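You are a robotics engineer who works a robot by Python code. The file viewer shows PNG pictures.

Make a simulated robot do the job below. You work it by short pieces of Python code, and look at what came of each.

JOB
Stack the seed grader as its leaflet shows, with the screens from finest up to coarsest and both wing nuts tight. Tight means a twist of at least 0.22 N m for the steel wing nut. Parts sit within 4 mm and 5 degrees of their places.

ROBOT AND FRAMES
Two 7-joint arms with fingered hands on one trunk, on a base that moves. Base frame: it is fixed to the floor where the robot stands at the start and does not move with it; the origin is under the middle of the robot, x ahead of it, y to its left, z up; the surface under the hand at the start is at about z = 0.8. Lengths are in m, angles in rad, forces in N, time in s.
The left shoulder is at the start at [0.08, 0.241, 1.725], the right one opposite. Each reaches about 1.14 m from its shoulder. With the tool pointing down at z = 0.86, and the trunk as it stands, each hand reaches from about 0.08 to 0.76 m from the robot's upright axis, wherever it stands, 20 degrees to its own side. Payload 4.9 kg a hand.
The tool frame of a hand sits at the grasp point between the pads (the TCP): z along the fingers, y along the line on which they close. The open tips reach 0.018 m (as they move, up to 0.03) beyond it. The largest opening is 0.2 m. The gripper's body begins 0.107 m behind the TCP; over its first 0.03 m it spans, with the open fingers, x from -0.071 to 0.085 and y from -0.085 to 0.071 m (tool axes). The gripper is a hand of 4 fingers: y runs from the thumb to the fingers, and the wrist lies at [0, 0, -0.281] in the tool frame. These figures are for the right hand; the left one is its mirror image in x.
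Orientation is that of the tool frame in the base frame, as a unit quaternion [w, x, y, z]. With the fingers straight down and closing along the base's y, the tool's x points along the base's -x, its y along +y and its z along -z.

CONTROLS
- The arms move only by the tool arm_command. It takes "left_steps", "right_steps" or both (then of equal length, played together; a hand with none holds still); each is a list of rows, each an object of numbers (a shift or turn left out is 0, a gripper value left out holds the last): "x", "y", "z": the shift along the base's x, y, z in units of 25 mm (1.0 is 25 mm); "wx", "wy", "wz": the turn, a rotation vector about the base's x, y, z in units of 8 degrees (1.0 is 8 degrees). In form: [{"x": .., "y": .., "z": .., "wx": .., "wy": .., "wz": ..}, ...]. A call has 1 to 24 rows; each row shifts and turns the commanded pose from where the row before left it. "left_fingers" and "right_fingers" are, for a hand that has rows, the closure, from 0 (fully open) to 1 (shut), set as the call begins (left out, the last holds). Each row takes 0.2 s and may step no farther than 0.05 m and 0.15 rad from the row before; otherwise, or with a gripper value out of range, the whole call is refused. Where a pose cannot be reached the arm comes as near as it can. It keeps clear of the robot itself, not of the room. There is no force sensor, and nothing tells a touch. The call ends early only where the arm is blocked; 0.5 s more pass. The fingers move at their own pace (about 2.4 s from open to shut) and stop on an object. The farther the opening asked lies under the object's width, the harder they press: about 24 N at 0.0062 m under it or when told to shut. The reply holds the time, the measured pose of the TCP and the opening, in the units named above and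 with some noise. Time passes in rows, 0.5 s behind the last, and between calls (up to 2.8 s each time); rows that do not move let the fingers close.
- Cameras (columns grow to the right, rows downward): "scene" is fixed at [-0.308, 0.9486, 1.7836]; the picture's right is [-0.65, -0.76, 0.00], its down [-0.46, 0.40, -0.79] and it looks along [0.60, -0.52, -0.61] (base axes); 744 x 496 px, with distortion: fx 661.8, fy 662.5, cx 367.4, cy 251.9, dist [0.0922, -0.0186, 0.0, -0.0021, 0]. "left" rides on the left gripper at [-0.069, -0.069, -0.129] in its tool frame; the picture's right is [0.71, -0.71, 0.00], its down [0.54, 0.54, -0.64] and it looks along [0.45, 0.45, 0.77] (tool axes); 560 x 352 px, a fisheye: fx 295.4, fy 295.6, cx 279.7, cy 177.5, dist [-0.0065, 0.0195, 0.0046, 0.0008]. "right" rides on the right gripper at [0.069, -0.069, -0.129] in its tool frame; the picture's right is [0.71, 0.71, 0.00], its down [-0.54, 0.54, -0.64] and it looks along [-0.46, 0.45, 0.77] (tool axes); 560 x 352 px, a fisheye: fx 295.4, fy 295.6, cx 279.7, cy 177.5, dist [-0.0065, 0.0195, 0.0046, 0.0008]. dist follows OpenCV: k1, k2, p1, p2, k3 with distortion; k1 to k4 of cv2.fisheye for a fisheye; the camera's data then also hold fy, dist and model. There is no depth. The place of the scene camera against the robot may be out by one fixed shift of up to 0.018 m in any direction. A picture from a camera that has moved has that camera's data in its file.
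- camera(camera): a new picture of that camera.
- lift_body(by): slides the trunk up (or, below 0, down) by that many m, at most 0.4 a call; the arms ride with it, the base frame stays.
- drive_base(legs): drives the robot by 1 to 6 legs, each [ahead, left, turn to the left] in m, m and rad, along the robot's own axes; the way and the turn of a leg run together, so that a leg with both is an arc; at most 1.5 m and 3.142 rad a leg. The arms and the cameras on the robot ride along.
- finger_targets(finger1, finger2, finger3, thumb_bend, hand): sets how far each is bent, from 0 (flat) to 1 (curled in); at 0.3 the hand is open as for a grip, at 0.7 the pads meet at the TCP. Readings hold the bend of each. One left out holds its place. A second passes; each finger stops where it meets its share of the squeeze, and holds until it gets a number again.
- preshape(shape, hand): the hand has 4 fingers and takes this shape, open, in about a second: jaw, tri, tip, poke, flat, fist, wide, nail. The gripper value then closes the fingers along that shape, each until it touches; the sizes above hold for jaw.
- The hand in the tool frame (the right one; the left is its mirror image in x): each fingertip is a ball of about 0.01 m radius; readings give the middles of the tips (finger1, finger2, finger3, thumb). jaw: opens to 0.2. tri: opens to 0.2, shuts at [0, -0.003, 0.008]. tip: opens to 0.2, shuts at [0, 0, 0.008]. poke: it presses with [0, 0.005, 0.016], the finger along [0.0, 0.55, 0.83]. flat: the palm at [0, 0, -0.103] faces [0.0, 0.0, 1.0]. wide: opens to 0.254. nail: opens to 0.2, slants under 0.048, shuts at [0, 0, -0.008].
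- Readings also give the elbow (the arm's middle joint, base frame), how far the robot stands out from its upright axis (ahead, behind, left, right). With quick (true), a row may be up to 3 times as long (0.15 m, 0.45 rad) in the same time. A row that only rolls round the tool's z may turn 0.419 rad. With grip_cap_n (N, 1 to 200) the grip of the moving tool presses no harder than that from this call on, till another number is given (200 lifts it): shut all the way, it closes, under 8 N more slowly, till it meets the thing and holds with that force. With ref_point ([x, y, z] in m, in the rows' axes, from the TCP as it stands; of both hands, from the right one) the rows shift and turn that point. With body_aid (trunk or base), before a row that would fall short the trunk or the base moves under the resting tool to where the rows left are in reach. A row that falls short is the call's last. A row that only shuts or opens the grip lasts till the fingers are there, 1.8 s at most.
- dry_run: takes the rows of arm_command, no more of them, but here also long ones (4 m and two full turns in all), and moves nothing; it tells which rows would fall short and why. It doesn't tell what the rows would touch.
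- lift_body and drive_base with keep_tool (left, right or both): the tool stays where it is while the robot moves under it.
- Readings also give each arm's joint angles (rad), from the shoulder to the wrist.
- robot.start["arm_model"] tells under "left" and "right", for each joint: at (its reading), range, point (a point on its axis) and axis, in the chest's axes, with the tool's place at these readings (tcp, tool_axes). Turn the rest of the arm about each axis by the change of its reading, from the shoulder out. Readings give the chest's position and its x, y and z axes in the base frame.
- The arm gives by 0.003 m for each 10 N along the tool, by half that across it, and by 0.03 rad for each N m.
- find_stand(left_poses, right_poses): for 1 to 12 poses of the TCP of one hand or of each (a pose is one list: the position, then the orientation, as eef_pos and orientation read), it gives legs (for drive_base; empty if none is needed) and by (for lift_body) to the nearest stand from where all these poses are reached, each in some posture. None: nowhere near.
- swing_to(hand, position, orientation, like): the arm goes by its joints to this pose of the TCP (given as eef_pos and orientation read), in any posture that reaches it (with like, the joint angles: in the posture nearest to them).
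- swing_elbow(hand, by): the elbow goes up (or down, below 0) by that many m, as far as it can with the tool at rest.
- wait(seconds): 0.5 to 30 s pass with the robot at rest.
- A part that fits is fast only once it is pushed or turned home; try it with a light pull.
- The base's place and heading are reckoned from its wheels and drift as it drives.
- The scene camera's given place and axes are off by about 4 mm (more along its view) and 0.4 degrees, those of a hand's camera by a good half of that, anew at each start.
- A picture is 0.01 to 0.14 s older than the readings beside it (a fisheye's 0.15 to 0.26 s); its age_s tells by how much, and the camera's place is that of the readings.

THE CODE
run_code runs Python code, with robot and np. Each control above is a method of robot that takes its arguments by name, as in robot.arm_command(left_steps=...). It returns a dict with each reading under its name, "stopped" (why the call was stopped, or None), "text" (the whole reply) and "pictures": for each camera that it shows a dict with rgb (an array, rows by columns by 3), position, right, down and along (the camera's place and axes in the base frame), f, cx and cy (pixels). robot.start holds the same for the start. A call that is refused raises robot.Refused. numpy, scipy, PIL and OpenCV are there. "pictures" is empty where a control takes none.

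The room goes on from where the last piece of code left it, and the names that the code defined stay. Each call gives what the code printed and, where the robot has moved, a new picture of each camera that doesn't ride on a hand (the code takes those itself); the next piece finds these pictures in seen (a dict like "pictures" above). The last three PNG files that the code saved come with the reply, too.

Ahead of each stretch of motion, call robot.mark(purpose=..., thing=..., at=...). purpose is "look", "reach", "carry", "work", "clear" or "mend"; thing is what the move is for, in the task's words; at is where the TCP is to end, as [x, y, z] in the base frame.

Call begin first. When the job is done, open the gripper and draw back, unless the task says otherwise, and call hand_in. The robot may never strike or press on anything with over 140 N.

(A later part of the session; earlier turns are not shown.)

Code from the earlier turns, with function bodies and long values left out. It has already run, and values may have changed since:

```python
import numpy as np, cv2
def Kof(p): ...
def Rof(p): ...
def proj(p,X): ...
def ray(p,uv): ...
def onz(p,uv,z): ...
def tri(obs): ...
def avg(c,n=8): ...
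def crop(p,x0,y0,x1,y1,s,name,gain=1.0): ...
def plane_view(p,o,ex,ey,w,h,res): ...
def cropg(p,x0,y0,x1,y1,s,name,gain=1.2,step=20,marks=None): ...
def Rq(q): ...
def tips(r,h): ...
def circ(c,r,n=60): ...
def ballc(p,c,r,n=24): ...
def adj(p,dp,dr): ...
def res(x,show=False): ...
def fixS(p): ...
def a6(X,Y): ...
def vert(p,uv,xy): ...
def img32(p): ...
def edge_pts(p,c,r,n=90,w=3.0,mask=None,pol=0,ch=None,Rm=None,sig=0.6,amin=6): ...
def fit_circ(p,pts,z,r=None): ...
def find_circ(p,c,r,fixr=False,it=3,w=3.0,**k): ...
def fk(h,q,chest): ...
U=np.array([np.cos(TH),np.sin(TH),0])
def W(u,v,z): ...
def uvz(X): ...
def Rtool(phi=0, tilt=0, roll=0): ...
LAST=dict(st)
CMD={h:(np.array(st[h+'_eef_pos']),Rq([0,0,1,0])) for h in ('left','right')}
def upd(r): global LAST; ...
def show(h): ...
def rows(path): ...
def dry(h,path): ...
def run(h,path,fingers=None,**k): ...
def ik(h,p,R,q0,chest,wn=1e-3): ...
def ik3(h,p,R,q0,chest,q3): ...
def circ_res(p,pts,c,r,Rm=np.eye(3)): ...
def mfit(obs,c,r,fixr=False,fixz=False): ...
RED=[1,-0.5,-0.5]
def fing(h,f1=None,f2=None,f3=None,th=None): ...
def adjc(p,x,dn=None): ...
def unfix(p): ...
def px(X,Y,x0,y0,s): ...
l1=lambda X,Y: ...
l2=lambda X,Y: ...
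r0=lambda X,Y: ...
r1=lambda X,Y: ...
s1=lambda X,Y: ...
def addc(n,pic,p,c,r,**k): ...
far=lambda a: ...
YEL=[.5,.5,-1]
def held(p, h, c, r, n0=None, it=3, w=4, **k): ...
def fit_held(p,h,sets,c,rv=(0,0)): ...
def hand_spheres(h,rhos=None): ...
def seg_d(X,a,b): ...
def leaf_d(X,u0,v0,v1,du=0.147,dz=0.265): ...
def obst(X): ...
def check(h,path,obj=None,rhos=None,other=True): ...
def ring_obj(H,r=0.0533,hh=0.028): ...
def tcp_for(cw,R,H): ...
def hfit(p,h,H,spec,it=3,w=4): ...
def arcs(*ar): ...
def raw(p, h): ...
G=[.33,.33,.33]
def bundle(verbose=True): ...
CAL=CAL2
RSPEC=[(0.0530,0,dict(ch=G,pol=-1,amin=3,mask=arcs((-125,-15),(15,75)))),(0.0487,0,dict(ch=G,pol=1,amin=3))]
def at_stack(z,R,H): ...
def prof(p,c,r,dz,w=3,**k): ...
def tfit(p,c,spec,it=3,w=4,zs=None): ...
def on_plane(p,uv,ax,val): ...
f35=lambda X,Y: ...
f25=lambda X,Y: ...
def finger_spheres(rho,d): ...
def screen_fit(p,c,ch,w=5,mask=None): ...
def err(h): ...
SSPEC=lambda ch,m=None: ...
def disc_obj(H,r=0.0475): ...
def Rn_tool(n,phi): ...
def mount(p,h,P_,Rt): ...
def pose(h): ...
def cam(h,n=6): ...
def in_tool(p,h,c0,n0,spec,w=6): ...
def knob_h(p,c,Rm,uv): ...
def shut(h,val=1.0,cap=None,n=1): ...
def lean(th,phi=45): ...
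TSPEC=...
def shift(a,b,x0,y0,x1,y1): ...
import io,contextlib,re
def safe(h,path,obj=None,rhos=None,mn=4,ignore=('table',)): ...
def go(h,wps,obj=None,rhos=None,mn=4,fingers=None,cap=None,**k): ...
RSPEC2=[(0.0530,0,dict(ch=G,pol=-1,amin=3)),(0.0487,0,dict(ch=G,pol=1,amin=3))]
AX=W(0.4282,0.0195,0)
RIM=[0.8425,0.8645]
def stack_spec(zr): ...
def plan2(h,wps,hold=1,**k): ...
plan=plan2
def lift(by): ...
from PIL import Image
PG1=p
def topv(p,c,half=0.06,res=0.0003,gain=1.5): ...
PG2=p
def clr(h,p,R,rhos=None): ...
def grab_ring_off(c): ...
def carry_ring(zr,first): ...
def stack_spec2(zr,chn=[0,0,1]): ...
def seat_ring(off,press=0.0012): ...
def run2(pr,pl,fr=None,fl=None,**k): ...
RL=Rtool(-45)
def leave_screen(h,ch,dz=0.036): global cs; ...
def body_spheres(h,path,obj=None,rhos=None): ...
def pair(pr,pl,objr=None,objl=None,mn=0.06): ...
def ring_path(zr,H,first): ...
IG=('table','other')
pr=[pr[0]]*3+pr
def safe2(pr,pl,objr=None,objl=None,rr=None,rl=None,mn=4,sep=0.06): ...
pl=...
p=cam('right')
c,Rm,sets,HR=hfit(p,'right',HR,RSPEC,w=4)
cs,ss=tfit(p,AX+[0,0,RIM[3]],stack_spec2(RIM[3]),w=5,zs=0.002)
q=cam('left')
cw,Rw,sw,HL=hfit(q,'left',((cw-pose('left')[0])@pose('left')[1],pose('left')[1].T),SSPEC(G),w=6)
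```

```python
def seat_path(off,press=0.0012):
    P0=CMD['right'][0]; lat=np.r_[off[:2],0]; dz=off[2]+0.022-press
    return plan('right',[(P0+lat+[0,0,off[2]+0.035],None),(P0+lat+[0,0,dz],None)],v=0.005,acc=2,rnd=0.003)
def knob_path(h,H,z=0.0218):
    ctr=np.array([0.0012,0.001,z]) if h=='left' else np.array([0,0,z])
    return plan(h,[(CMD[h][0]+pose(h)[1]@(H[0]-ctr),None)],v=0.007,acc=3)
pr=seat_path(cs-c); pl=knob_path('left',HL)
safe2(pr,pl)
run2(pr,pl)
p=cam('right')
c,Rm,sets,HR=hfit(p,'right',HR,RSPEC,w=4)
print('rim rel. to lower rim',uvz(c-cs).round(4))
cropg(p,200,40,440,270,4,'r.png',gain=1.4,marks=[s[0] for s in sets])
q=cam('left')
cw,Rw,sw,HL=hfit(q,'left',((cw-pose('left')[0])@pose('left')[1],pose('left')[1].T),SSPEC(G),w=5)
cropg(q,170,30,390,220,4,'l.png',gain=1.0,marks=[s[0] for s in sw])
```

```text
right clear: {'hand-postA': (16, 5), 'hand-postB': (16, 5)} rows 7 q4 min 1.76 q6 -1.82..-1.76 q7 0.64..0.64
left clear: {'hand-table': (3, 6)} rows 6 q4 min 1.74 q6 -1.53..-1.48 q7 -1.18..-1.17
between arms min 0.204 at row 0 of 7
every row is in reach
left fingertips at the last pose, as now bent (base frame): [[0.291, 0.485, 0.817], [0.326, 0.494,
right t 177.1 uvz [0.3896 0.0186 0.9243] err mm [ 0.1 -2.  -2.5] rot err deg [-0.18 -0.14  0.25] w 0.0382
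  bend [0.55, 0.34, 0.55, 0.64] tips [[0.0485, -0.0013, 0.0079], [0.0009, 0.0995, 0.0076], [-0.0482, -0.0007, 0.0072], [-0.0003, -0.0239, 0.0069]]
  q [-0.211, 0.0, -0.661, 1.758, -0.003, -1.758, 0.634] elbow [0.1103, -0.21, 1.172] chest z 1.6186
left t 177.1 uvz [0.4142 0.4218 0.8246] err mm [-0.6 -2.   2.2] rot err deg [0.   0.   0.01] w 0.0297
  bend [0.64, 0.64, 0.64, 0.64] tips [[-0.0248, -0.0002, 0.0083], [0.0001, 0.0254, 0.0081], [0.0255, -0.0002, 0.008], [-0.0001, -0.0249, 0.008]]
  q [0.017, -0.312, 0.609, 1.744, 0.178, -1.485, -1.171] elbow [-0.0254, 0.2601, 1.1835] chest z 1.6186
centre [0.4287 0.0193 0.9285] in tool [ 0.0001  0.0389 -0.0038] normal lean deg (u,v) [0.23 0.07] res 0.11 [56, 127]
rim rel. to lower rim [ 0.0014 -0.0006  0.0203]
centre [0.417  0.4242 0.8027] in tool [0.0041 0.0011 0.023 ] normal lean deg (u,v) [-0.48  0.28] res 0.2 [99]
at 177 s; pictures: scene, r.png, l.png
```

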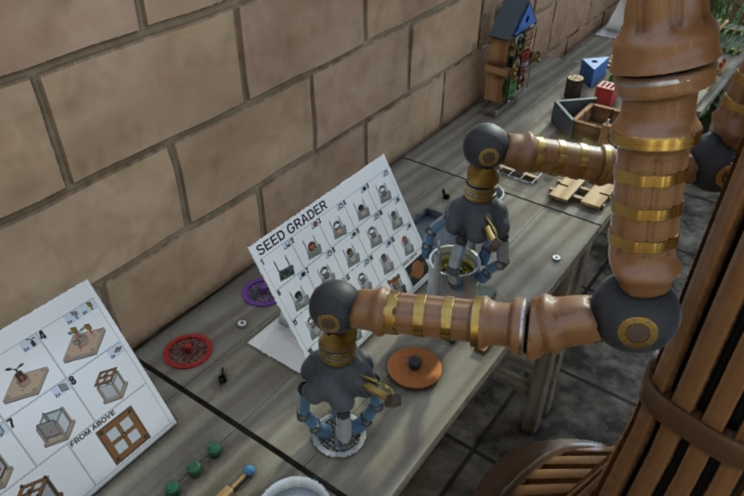

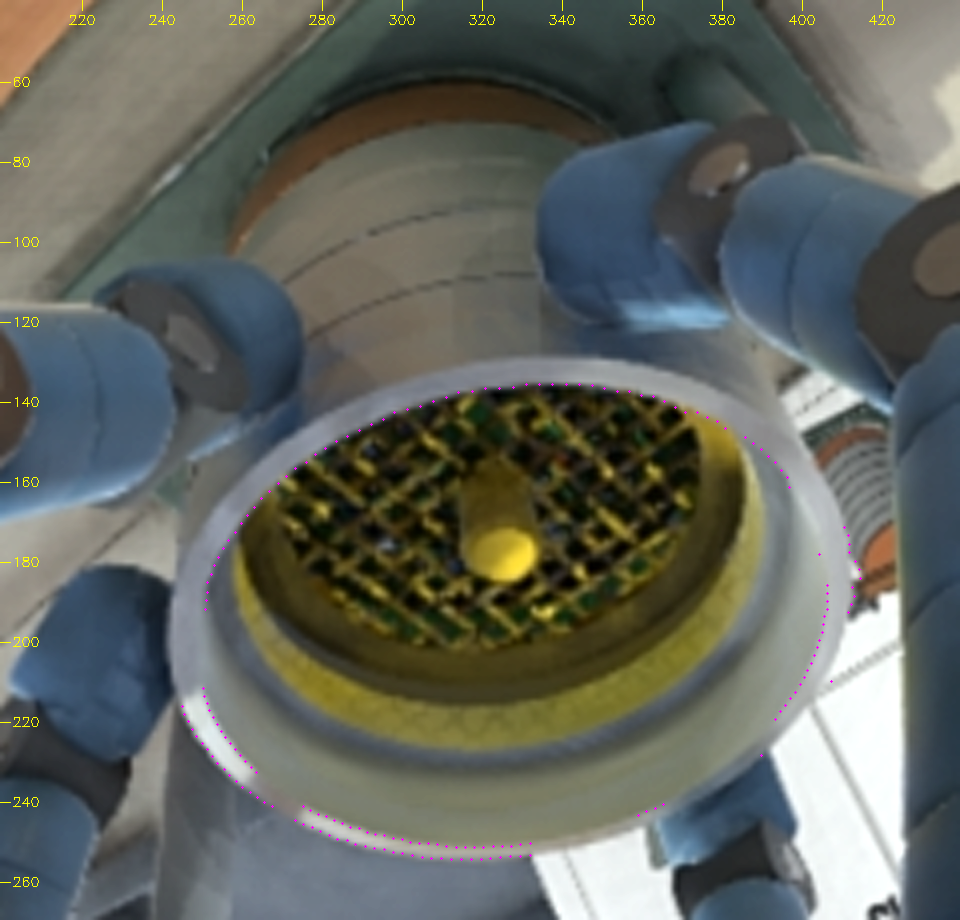

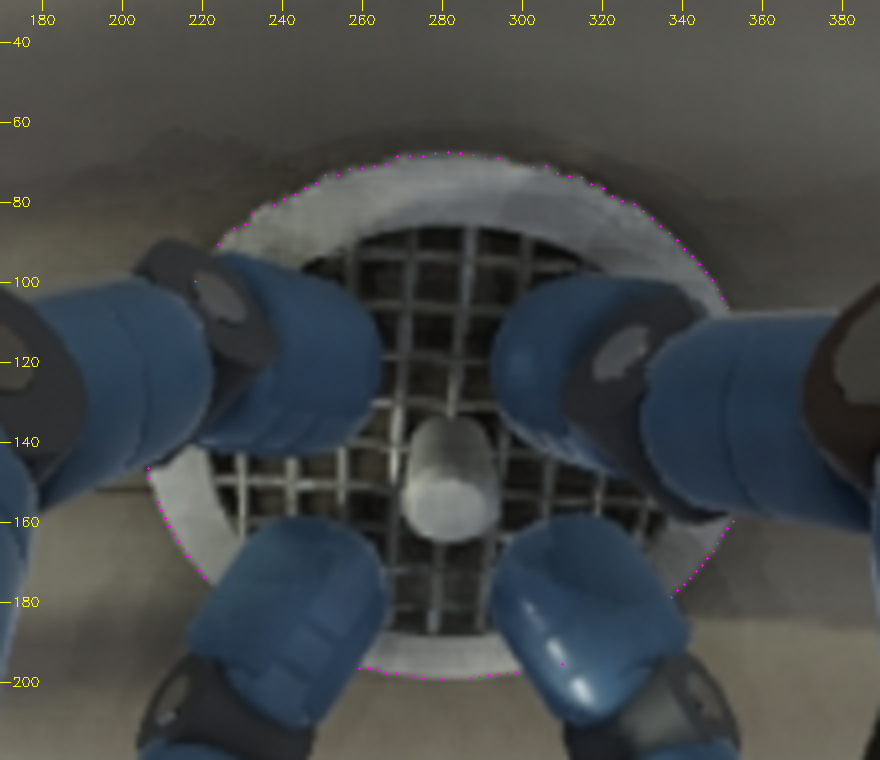

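```python
robot.mark(purpose='reach',thing='white screen',at=[float(x) for x in cw+[0,0,0.0215]])
tl=CMD['left'][0]+pose('left')[1]@(HL[0]-np.array([0.0016,0.001,0.0216]))
path=plan('left',[(tl,None)],n=2,hold=0); path+=[path[-1]]*2
safe('left',path); run('left',path,fingers=1.0,grip_cap_n=7)
robot.mark(purpose='clear',thing='ring 4',at=[float(x) for x in CMD['right'][0]+[0,0,0.047]])
fing('right',0.505,0.29,0.505,0.61)
p=cam('right'); c3,ss=tfit(p,c,RSPEC2[1:],w=4)
cropg(p,200,40,440,270,4,'r.png',gain=1.4,marks=[s[0] for s in ss])
q=cam('left'); show('left')
cw,Rw,sw,HL=hfit(q,'left',(np.array([0.0018,0.0013,0.0216]),HL[1]),SSPEC(G),w=5)
cropg(q,170,30,390,220,4,'l.png',gain=1.0,marks=[s[0] for s in sw])
```

```text
clear: {'hand-table': (2, 2)} rows 4 q4 min 1.73 q6 -1.48..-1.48 q7 -1.19..-1.18
left t 178.4 uvz [0.4164 0.4236 0.8238] err mm [-0.3 -1.8  2.9] rot err deg [0.   0.   0.01] w 0.0068
  bend [0.68, 0.68, 0.68, 0.69] tips [[-0.015, 0.0009, 0.008], [-0.0001, 0.015, 0.0084], [0.0128, -0.0001, 0.0089], [-0.0003, -0.0123, 0.0086]]
  q [0.016, -0.304, 0.616, 1.735, 0.175, -1.485, -1.178] elbow [-0.0206, 0.2603, 1.1822] chest z 1.6187
bend [0.5, 0.29, 0.5, 0.61] tips [[0.0592, 0.0007, 0.0091], [0.0003, 0.1131, 0.006], [-0.0598, 0.0001, 0.0094], [0.0005, -0.0319, 0.008]] w 0.0527 fingers
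target [0.4275 0.0188 0.9308] res 0.11 [150] sd mm [0.1 0.1 0.1]
left t 179.5 uvz [0.416  0.4243 0.824 ] err mm [-0.7 -1.1  3.1] rot err deg [-0.04  0.    0.  ] w 0.0078
  bend [0.68, 0.68, 0.68, 0.68] tips [[-0.015, 0.0009, 0.008], [-0.0001, 0.015, 0.0084], [0.0128, -0.0001, 0.0089], [-0.0003, -0.0123, 0.0086]]
  q [0.016, -0.305, 0.616, 1.737, 0.176, -1.485, -1.178] elbow [-0.02, 0.2639, 1.1806] chest z 1.6187
centre [0.4168 0.4234 0.8025] in tool [-0.0001  0.0012  0.0215] normal lean deg (u,v) [0.3  0.43] res 0.19 [101]
at 180 s; pictures: scene, r.png, l.png
```

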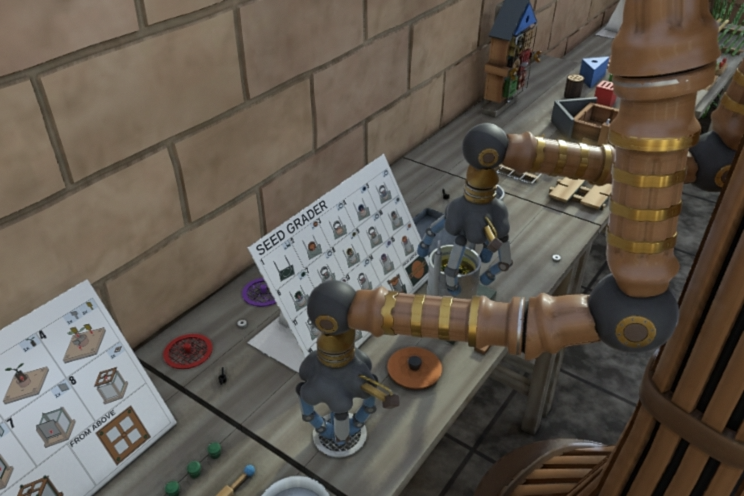

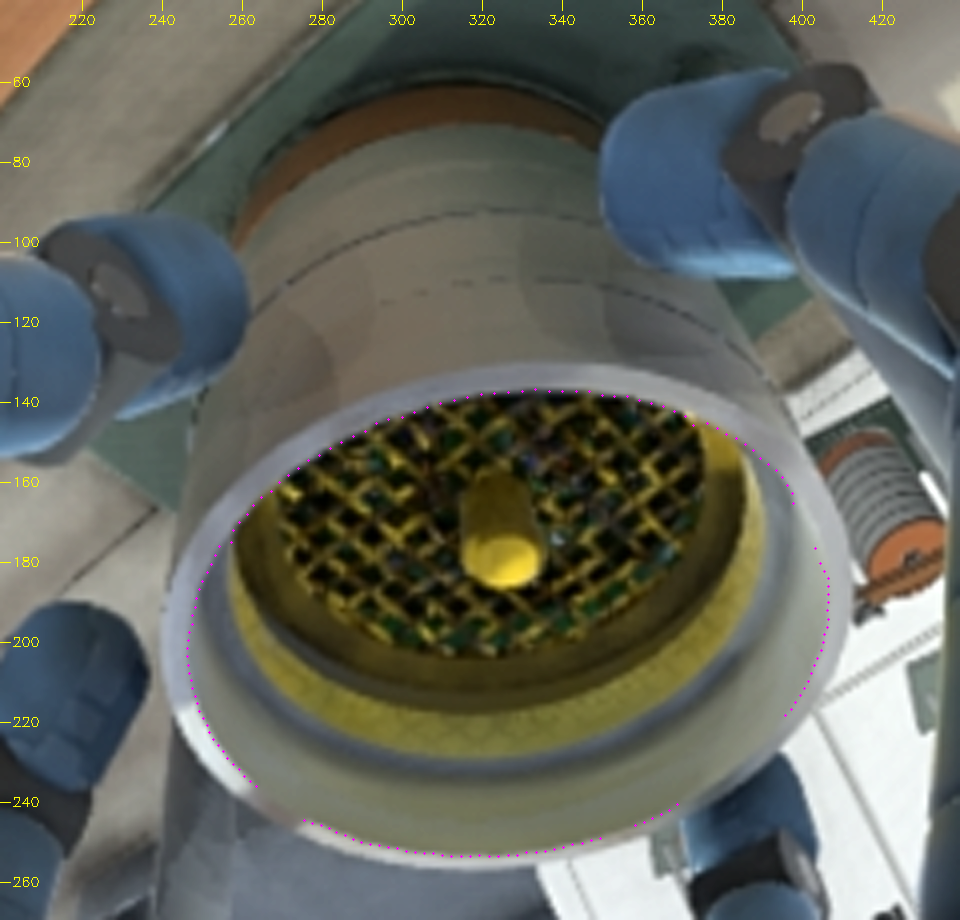

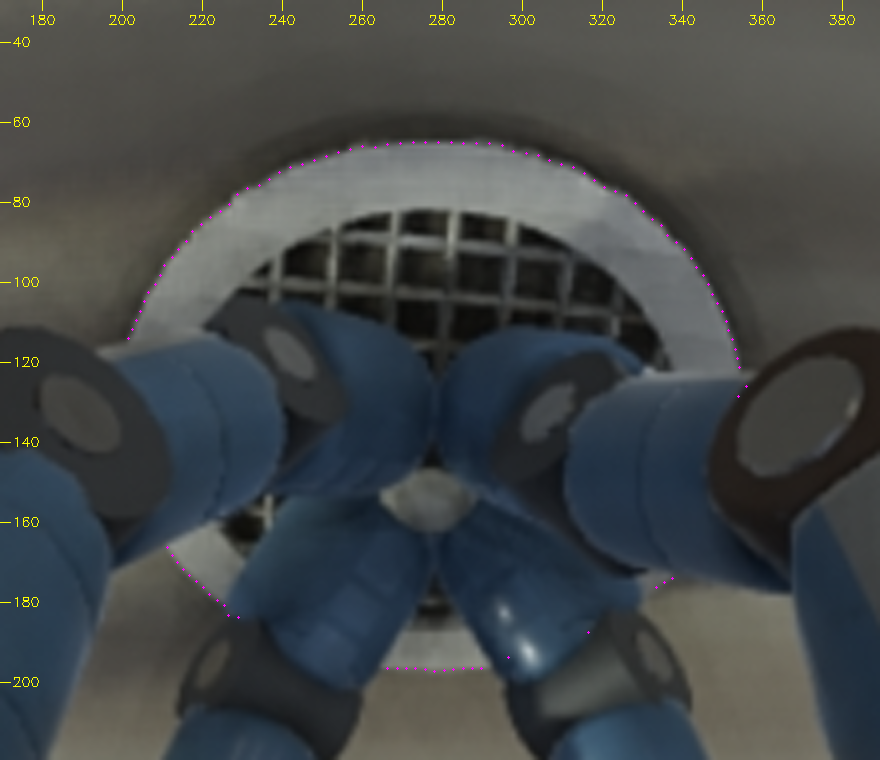

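```python
RIM.append(0.931)
cr=W(0.558,-0.367,0.851)
P0=CMD['right'][0]; z=P0[2]+0.048
pr=plan('right',[(P0+[0,0,0.047],None),(W(0.272,0.0205,z),None),(W(0.262,-0.11,z),None),(W(0.37,-0.29,0.94),None),(cr-0.039*U+[0,0,0.05]+W(0,0.002,0),None)],v=0.042,rnd=0.045,acc=3,hold=2)
def screen_path(zr,H,first):
    hov=at_stack(zr+0.016,RL,H); P0=CMD['left'][0]; z=hov[2]+0.006
    wps=first+[(W(0.315,0.22,z),RL),(W(0.28,0.0195,z),None),(hov+W(0.0008,0.0015,-0.001),None)]
    return plan('left',wps,v=0.042,rnd=0.06,acc=4,hold=2)
pl=screen_path(RIM[4],HL,[(CMD['left'][0]+W(0,0,0.035),None)]); pl=[pl[0]]*3+pl
safe2(pr,pl,None,disc_obj(HL),sep=0.05)
robot.mark(purpose='carry',thing='white screen (left hand); right hand reaches for ring 5',at=[float(x) for x in AX+[0,0,RIM[4]+0.006]])
run2(pr,pl)
p=cam('left')
c,Rm,sets,HL=hfit(p,'left',HL,SSPEC(G),w=4)
cs,ss=tfit(p,AX+[0,0,RIM[4]],TSPEC,w=6,zs=0.002)
print('offset',uvz(cs-c).round(4))
cropg(p,170,10,400,220,4,'l.png',gain=1.2,marks=[s[0] for s in sets]+[(s[0],(0,255,255)) for s in ss])
q=cam('right'); cr,sr=tfit(q,cr,RSPEC2,w=10)
cropg(q,200,10,520,290,3,'r.png',gain=1.4,marks=[s[0] for s in sr])
```

```text
right clear: {'hand-postA': (16, 1), 'hand-postB': (17, 1)} rows 21 q4 min 1.57 q6 -1.88..-1.68 q7 -0.27..0.65
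left clear: {'hand-postA': (20, 20), 'hand-postB': (20, 20), 'hand-table': (2, 1), 'obj-postA': (19, 24), 'obj-postB': (20, 22), 'obj-table': (-4, 1), } rows 24 q4 min 1.73 q6 -1.86..-1.48 q7 -1.18..0.24
between arms min 0.172 at row 4 of 24
every row is in reach
left fingertips at the last pose, as now bent (base frame): [[0.403, 0.106, 0.962], [0.423, 0.111,
right t 185.3 uvz [ 0.5181 -0.3663  0.8986] err mm [-0.9 -1.3 -2.4] rot err deg [-0.07  0.09  0.25] w 0.0527
  bend [0.5, 0.28, 0.5, 0.61] tips [[0.0592, 0.0007, 0.0091], [-0.0006, 0.1131, 0.0054], [-0.0595, -0.0007, 0.0091], [0.0005, -0.0319, 0.008]]
  q [-0.044, 0.113, 0.038, 1.564, -0.007, -1.676, -0.234] elbow [0.1705, -0.2401, 1.1816] chest z 1.6177
left t 185.3 uvz [0.4268 0.0218 0.9713] err mm [-1.5 -0.1  3.8] rot err deg [0.   0.   0.01] w 0.0079
  bend [0.68, 0.68, 0.68, 0.68] tips [[-0.015, 0.0009, 0.008], [0.0002, 0.0157, 0.0079], [0.0132, -0.0006, 0.0091], [0.0002, -0.014, 0.0081]]
  q [0.068, -0.237, -0.349, 2.086, -0.084, -1.859, -0.305] elbow [0.0146, 0.222, 1.1757] chest z 1.6177
centre [0.4281 0.0201 0.9501] in tool [0.     0.0011 0.0217] normal lean deg (u,v) [-1.65 -0.73] res 0.22 [82]
target [0.428  0.0195 0.9312] res 0.2 [87, 67] sd mm [0.1 0.1 0.4]
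offset [-0.0001 -0.0006 -0.0189]
target [ 0.5604 -0.3654  0.8512] res 0.11 [127, 176] sd mm [0.1 0.1 0.1]
at 185 s; pictures: scene, l.png, r.png
```

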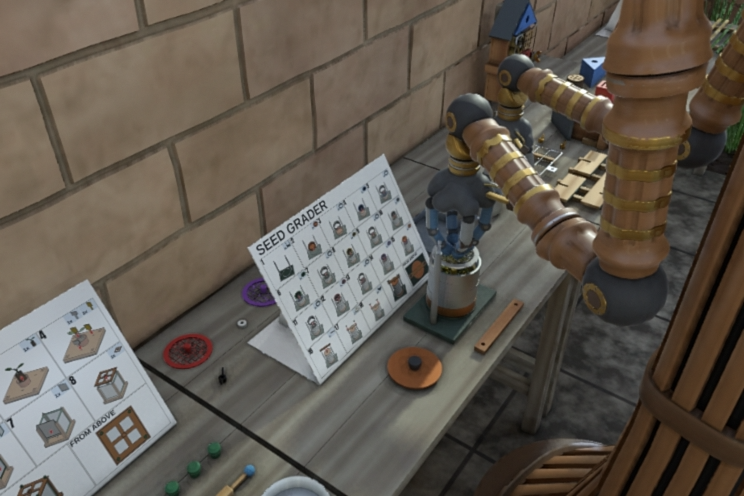

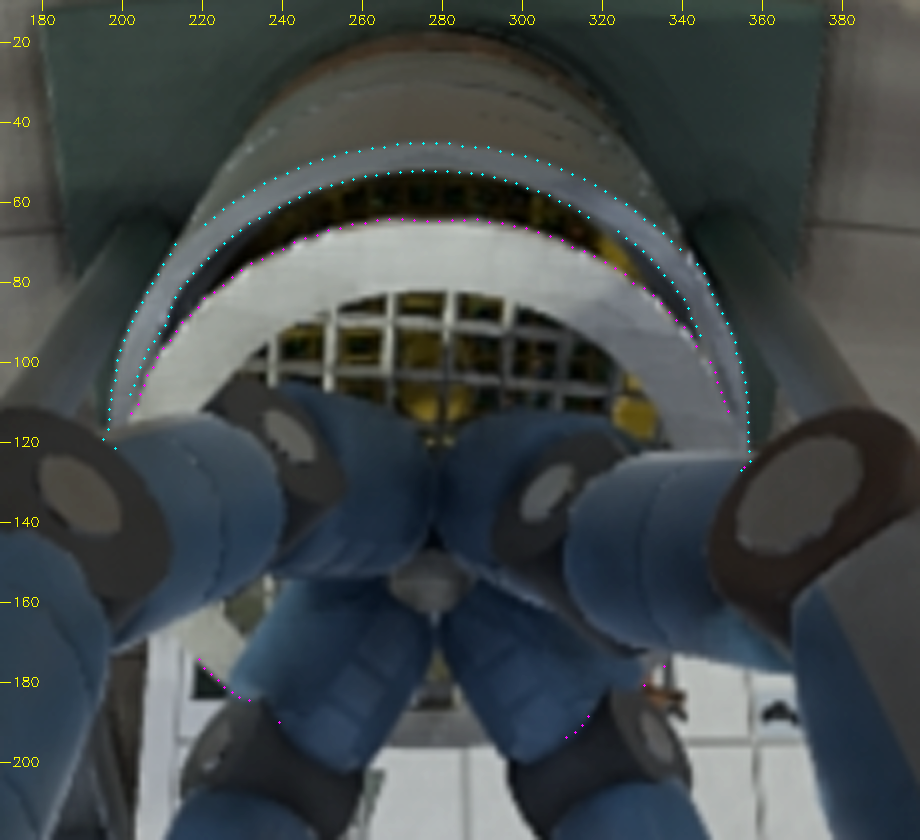

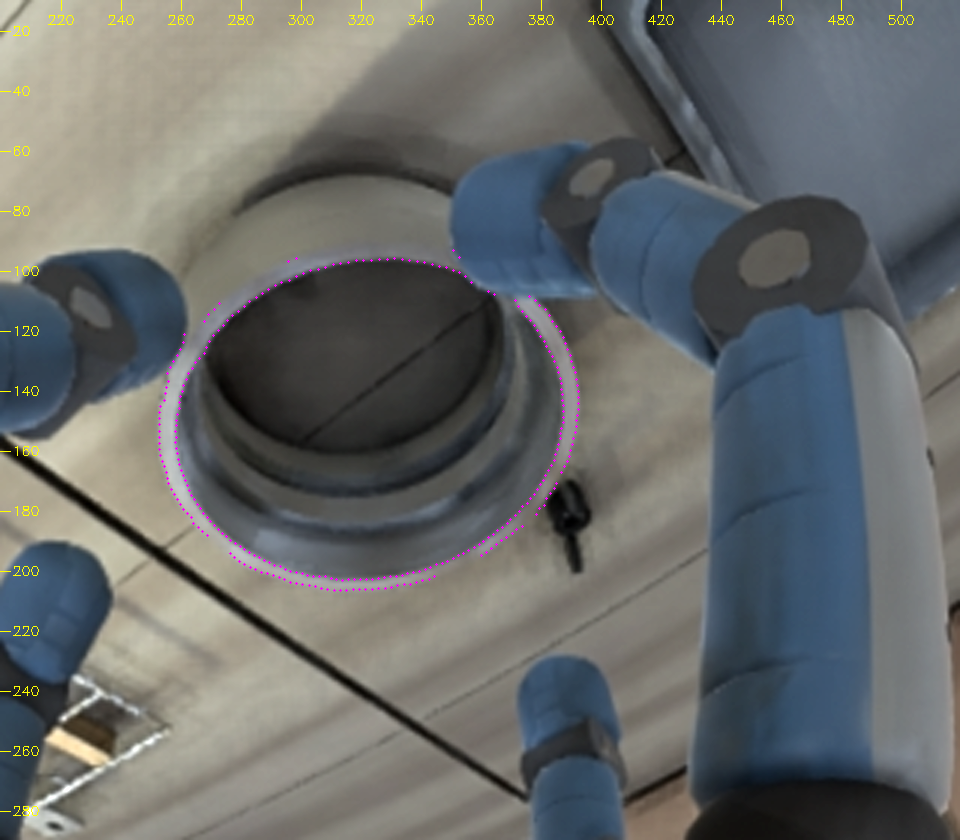

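```python
PN2a=q
def screen_down(h,d,extra=0.0155):
    P0=CMD[h][0]
    return plan(h,[(P0+np.r_[d[:2],d[2]+0.007],None),(P0+np.r_[d[:2],d[2]-extra],None)],v=0.006,acc=2,rnd=0.003)
def ring_down(cr):
    e=err('right'); e[2]=0
    return plan('right',[(cr-0.039*U+[0,0,-0.0015]-e,Rtool())],v=0.012,acc=3)
pl=screen_down('left',cs-c+W(-0.0003,0,0)); pr=ring_down(cr)
safe2(pr,pl,mn=2)
run2(pr,pl)
p=cam('left')
cs,ss=tfit(p,cs,TSPEC[:1],w=4,zs=0.001)
print('screen rel rim',uvz(pose('left')[0]+pose('left')[1]@HL[0]-cs).round(4))
cropg(p,170,10,400,220,4,'l.png',gain=1.2,marks=[(s[0],(0,255,255)) for s in ss])
q=cam('right'); PN2b=q; c2,sr=tfit(q,cr,RSPEC2,w=5)
print('tip radii',np.linalg.norm((tips(LAST,'right')-c2)[:,:2],axis=1).round(4),'TCP-rim',uvz(pose('right')[0]-c2).round(4))
cropg(q,200,10,520,290,3,'r.png',gain=1.4,marks=[s[0] for s in sr])
```

```text
right clear: {'hand-table': (30, 8)} rows 8 q4 min 1.43 q6 -1.68..-1.56 q7 -0.23..-0.22
left clear: {'hand-postA': (13, 8), 'hand-postB': (15, 8)} rows 8 q4 min 2.01 q6 -1.85..-1.77 q7 -0.32..-0.32
between arms min 0.230 at row 2 of 8
every row is in reach
left fingertips at the last pose, as now bent (base frame): [[0.402, 0.105, 0.928], [0.423, 0.11, 
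right t 187.2 uvz [ 0.5231 -0.3655  0.8486] err mm [ 1.1 -1.6 -1.1] rot err deg [-0.07  0.09  0.25] w 0.0527
  bend [0.5, 0.28, 0.5, 0.61] tips [[0.0592, 0.0007, 0.0091], [-0.0006, 0.1131, 0.0054], [-0.0595, -0.0007, 0.0091], [0.0005, -0.0319, 0.008]]
  q [-0.045, 0.129, 0.037, 1.422, -0.007, -1.552, -0.229] elbow [0.1779, -0.2382, 1.1791] chest z 1.6177
left t 187.2 uvz [0.4264 0.0196 0.9355] err mm [-1.5 -1.7  2.4] rot err deg [0.   0.   0.01] w 0.0083
  bend [0.68, 0.68, 0.68, 0.68] tips [[-0.015, 0.0009, 0.008], [0.0002, 0.0157, 0.0079], [0.0141, -0.0016, 0.0083], [0.0002, -0.014, 0.0081]]
  q [0.066, -0.251, -0.34, 2.012, -0.084, -1.772, -0.307] elbow [0.01, 0.2231, 1.1725] chest z 1.6177
target [0.427  0.0192 0.9307] res 0.19 [59] sd mm [0.2 0.1 0.8]
screen rel rim [-0.0003  0.0002 -0.016 ]
target [ 0.5609 -0.3656  0.8511] res 0.19 [98, 164] sd mm [0.1 0.1 0.1]
tip radii [0.0701 0.0754 0.0706 0.0696] TCP-rim [-0.0375  0.0002 -0.0021]
at 187 s; pictures: scene, l.png, r.png
```

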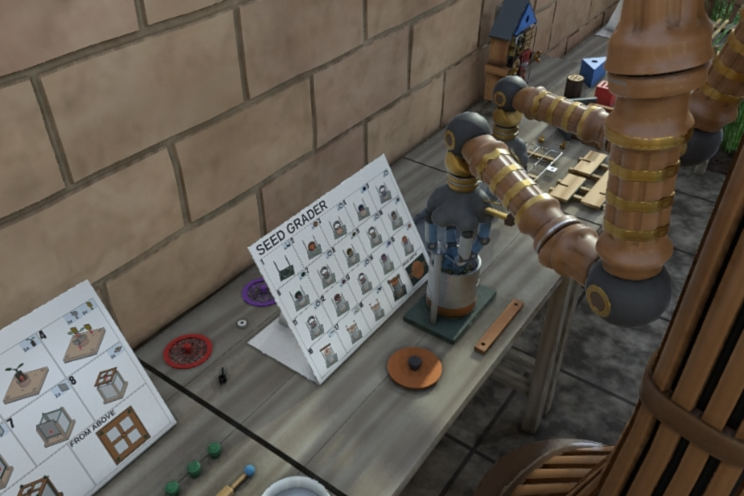

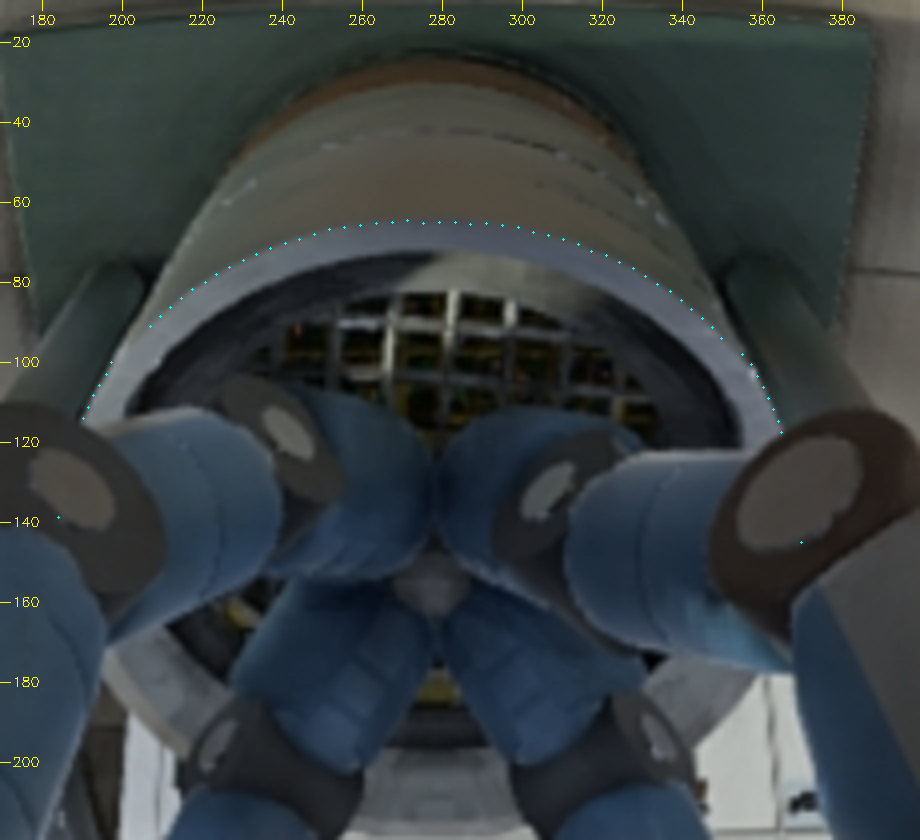

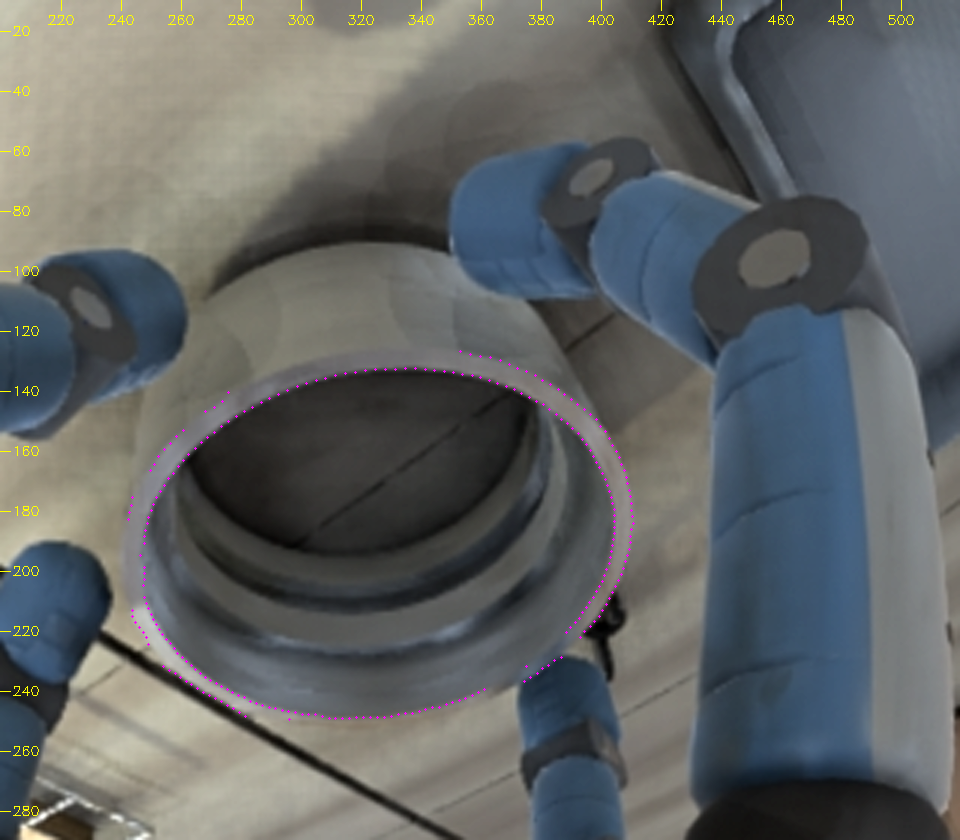

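```python
robot.mark(purpose='reach',thing='ring 5',at=[float(x) for x in CMD['right'][0]])
fing('right',0.552,0.357,0.552,0.655)
p=leave_screen('left',G)
q=cam('right'); show('right'); P_,Rt=pose('right')
c4,Rm4,sets4,HR=hfit(q,'right',(np.array([0,0.0392,-0.002]),Rt.T),RSPEC,w=4)
cropg(q,200,60,440,290,3,'r.png',gain=1.4,marks=[s[0] for s in sets4])
S=adjc(avg('scene',12),CAL['S'])
c_r1=screen_fit(S,W(0.786,0.444,0.8025),RED)
cropg(S,150,270,300,400,7,'s.png',gain=1.4)
```

```text
bend [0.55, 0.34, 0.56, 0.65] tips [[0.0476, -0.0009, 0.0093], [0.0, 0.1012, 0.0069], [-0.0453, -0.0001, 0.006], [-0.0001, -0.0224, 0.0081]] w 0.0376 fingers
clear: {'hand-postA': (13, 1), 'hand-postB': (15, 1)} rows 7 q4 min 2.01 q6 -1.86..-1.77 q7 -0.32..-0.31
left t 191.2 uvz [0.4277 0.0203 0.9726] err mm [-0.2 -1.   3.5] rot err deg [0.   0.   0.01] w 0.0313
  bend [0.64, 0.64, 0.64, 0.64] tips [[-0.0251, 0.0002, 0.0079], [0.0002, 0.0249, 0.0075], [0.025, 0.0001, 0.0075], [0.0004, -0.025, 0.008]]
  q [0.063, -0.237, -0.344, 2.089, -0.084, -1.861, -0.304] elbow [0.0123, 0.2201, 1.1753] chest z 1.6177
target [0.4281 0.0195 0.9314] res 0.2 [70, 53] sd mm [0.1 0.1 0.6]
right t 191.2 uvz [ 0.5235 -0.3653  0.849 ] err mm [ 1.5 -1.4 -0.7] rot err deg [-0.13  0.06  0.34] w 0.0379
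  bend [0.55, 0.35, 0.53, 0.65] tips [[0.0477, -0.0007, 0.007], [-0.0021, 0.0964, 0.0078], [-0.0512, 0.0009, 0.0088], [-0.0001, -0.0237, 0.0094]]
  q [-0.045, 0.129, 0.037, 1.422, -0.007, -1.552, -0.229] elbow [0.1779, -0.2382, 1.1791] chest z 1.6177
centre [ 0.5606 -0.3646  0.8514] in tool [ 0.0005  0.0371 -0.0025] normal lean deg (u,v) [-0.01 -0.04] res 0.19 [44, 160]
screen [0.785  0.4444 0.8057] 0.1 150
at 191 s; pictures: scene, l.png, r.png, s.png
```

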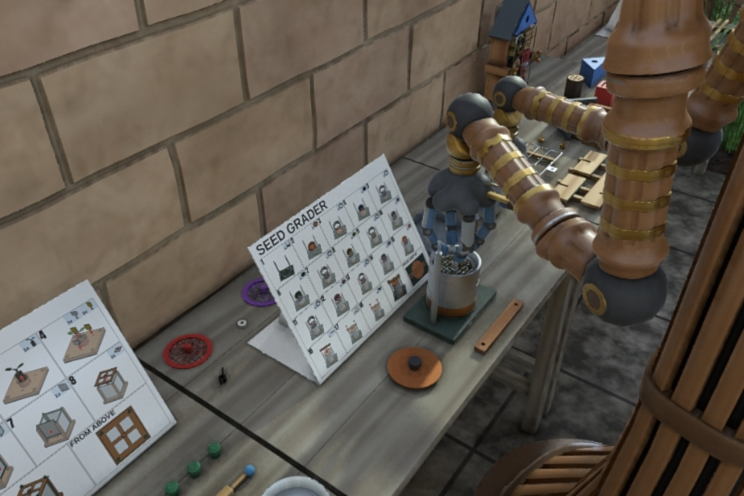

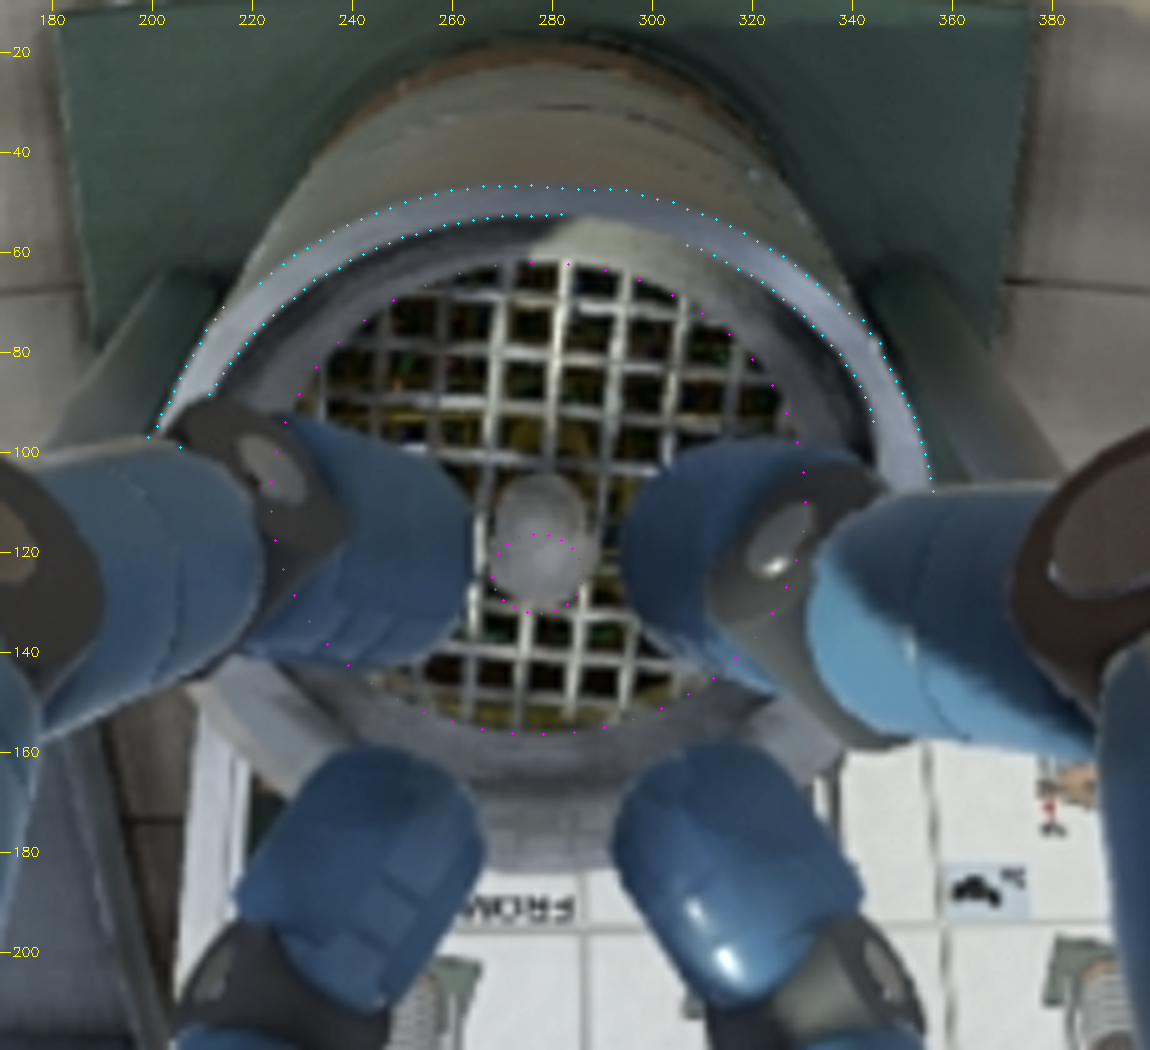

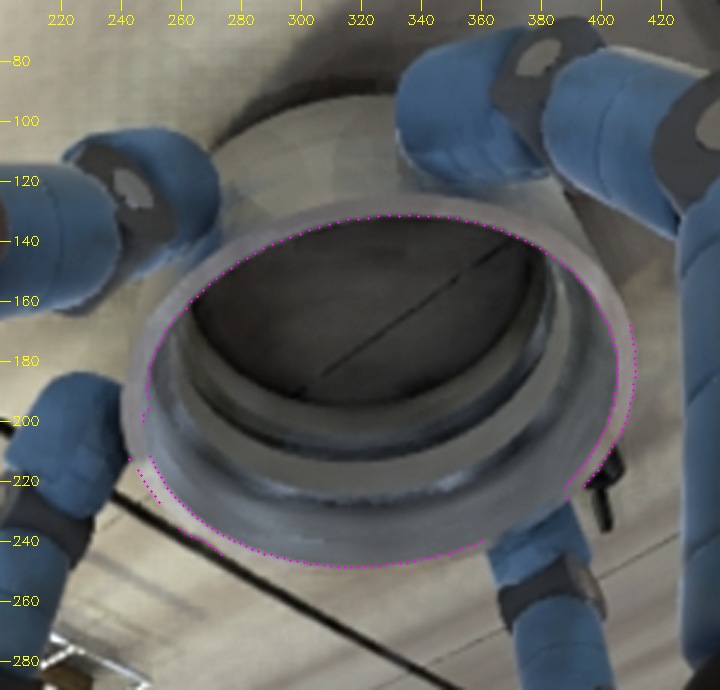

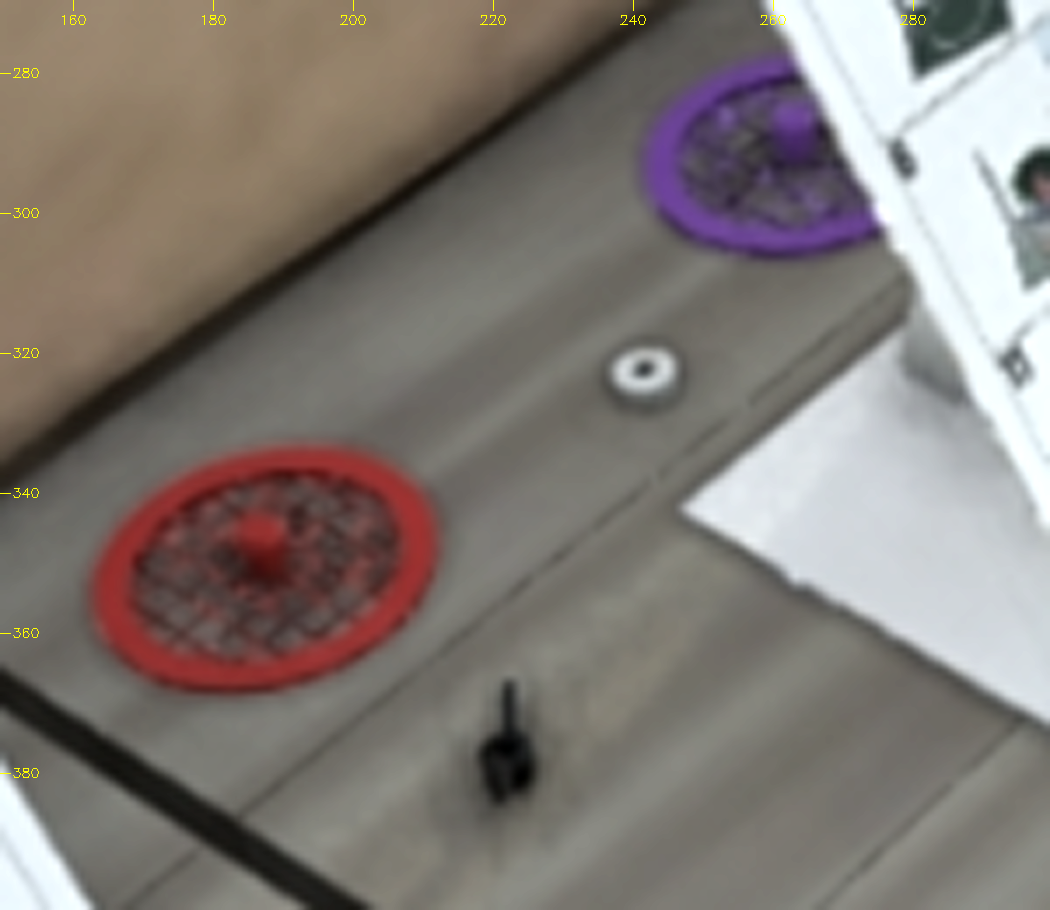

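```python
c_r1=W(0.7865,0.4435,0.8025)
pr=ring_path(RIM[4],HR,[(0.42,-0.30,0.94)]); pr=[pr[0]]*2+pr
z=CMD['left'][0][2]
pl=plan('left',[(W(0.285,0.0205,z),None),(W(0.32,0.24,0.965),None),(W(0.50,0.455,0.94),None),(W(0.72,0.462,0.90),None),(c_r1+W(0.0,0.002,0.048),None)],v=0.047,rnd=0.07,acc=3,hold=2)
print(len(pr),len(pl))
safe2(pr,pl,ring_obj(HR,hh=0.03))
check('left',plan('left',[(c_r1+W(0.0,0.002,0.048),None),(c_r1+W(0.0,0.002,0.019),None)],start=pl[-5]))
r=robot.dry_run(left_steps=rows([CMD['left'],pl[8],pl[14],pl[-1],(c_r1+W(0.002,0.002,0.018),RL)])); print(r['text'][:400])
```

```text
25 26
right clear: {'hand-postA': (16, 24), 'hand-postB': (16, 24), 'hand-table': (30, 1), 'obj-postA': (13, 22), 'obj-postB': (14, 24), 'obj-table': (21, 1), } rows 24 q4 min 1.43 q6 -1.89..-1.56 q7 -0.22..0.76
left clear: {'hand-postA': (12, 2), 'hand-postB': (14, 2), 'hand-leaflet': (29, 19), 'hand-wall': (24, 25), 'hand-table': (31, 25)} rows 25 q4 min 0.62 q6 -1.86..-1.28 q7 -1.35..-0.25
between arms min 0.112 at row 17 of 25
every row is in reach
left fingertips at the last pose, as now bent (base frame): [[0.647, 0.592, 0.846], [0.682, 0.601,
clear: {'hand-wall': (24, 3), 'hand-table': (2, 5)} rows 5 q4 min 0.35 q6 -1.43..-1.11 q7 -1.08..-1.07
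every row is in reach
left fingertips at the last pose, as now bent (base frame): [[0.649, 0.593, 0.815], [0.684, 0.601, 0.815], [0.676, 0.636, 0.815], [0.641, 0.627, 0.815]]
at 191 s; pictures: scene
```

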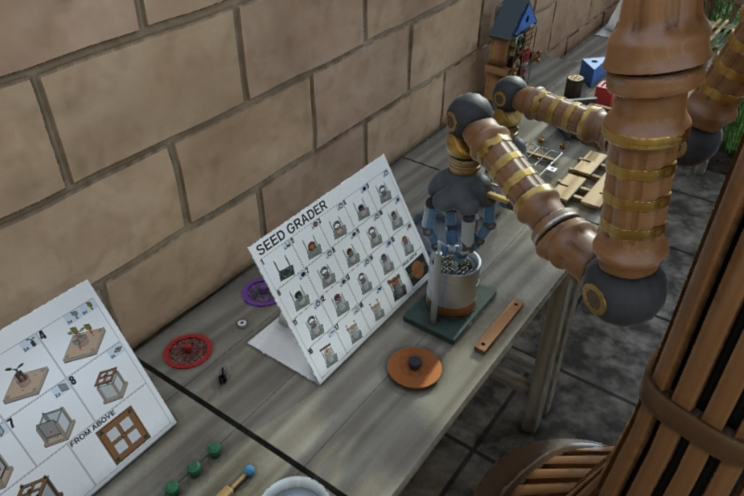

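```python
pl=plan('left',[(W(0.288,0.0205,z),None),(W(0.325,0.24,0.965),None),(W(0.50,0.455,0.94),None),(W(0.72,0.462,0.90),None),(c_r1+W(0.0,0.002,0.048),None)],v=0.0485,rnd=0.07,acc=3,hold=2)
if len(pl)>25: pl=pl[:-3]+pl[-2:]
print(len(pr),len(pl),max(np.linalg.norm(a[0]-b[0]) for a,b in zip(pl[:-1],pl[1:])))
safe2(pr,pl,ring_obj(HR,hh=0.03))
robot.mark(purpose='carry',thing='ring 5 (right hand); left hand reaches for the red screen',at=[float(x) for x in at_stack(RIM[4]+0.022,Rtool(),HR)])
run2(pr,pl)
p=cam('right')
c,Rm,sets,HR=hfit(p,'right',HR,RSPEC,w=4)
cs,ss=tfit(p,AX+[0,0,RIM[4]],stack_spec2(RIM[4],chn=[-1,0,1]),w=5,zs=0.002)
print('offset',uvz(cs-c).round(4))
cropg(p,200,40,440,270,4,'r.png',gain=1.4,marks=[s[0] for s in sets]+[(s[0],(0,255,255)) for s in ss]+[(proj(p,circ(cs,0.006,20)),(255,0,0))])
q=cam('left',16); PR1=q
cw,Rw,sw,HL=hfit(q,'left',((c_r1-pose('left')[0])@pose('left')[1],pose('left')[1].T),SSPEC(RED),w=6)
cropg(q,170,30,390,220,5,'l.png',gain=1.3,marks=[s[0] for s in sw])
Image.fromarray(np.hstack([topv(q,cw),topv(PG2,W(0.7925,0.098,0.8025)),topv(PG1,W(0.7925,0.098,0.8025))])).save('t.png')
```

```text
25 25 0.047452633691848246
right clear: {'hand-postA': (16, 24), 'hand-postB': (16, 24), 'hand-table': (30, 1), 'obj-postA': (13, 22), 'obj-postB': (14, 24), 'obj-table': (21, 1), } rows 24 q4 min 1.43 q6 -1.89..-1.56 q7 -0.22..0.76
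left clear: {'hand-postA': (12, 2), 'hand-postB': (14, 2), 'hand-leaflet': (29, 18), 'hand-wall': (24, 24), 'hand-table': (31, 24)} rows 24 q4 min 0.62 q6 -1.86..-1.28 q7 -1.35..-0.26
between arms min 0.131 at row 17 of 24
every row is in reach
left fingertips at the last pose, as now bent (base frame): [[0.647, 0.593, 0.845], [0.682, 0.601,
right t 197.1 uvz [0.3909 0.0177 0.9714] err mm [-1.  -2.5 -2.1] rot err deg [-0.14  0.18  0.25] w 0.0379
  bend [0.55, 0.35, 0.53, 0.65] tips [[0.0477, -0.0007, 0.007], [-0.0028, 0.0958, 0.0088], [-0.0512, 0.0009, 0.0088], [-0.0001, -0.0237, 0.0094]]
  q [-0.262, 0.017, -0.616, 1.859, 0.009, -1.873, 0.642] elbow [0.1141, -0.2056, 1.1682] chest z 1.617
left t 197.1 uvz [0.7846 0.4435 0.8527] err mm [-1.9 -2.   2.2] rot err deg [0.   0.   0.01] w 0.0313
  bend [0.64, 0.64, 0.64, 0.64] tips [[-0.0251, 0.0002, 0.0079], [0.0002, 0.0249, 0.0075], [0.025, 0.0001, 0.0075], [0.0004, -0.025, 0.008]]
  q [0.349, 0.67, 0.592, 0.689, -0.368, -1.288, -1.281] elbow [0.355, 0.3696, 1.2905] chest z 1.617
centre [0.4271 0.0185 0.9746] in tool [ 0.0005  0.0366 -0.0024] normal lean deg (u,v) [ 0.26 -0.91] res 0.11 [53, 127]
target [0.4263 0.0188 0.9313] res 0.13 [11, 6, 23] sd mm [0.3 0.5 0.8]
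offset [-0.0008  0.0003 -0.0433]
centre [0.7878 0.4427 0.8021] in tool [0.001  0.0029 0.0519] normal lean deg (u,v) [-0.57  0.26] res 0.11 [101]
at 197 s; pictures: scene, r.png, l.png, t.png
```

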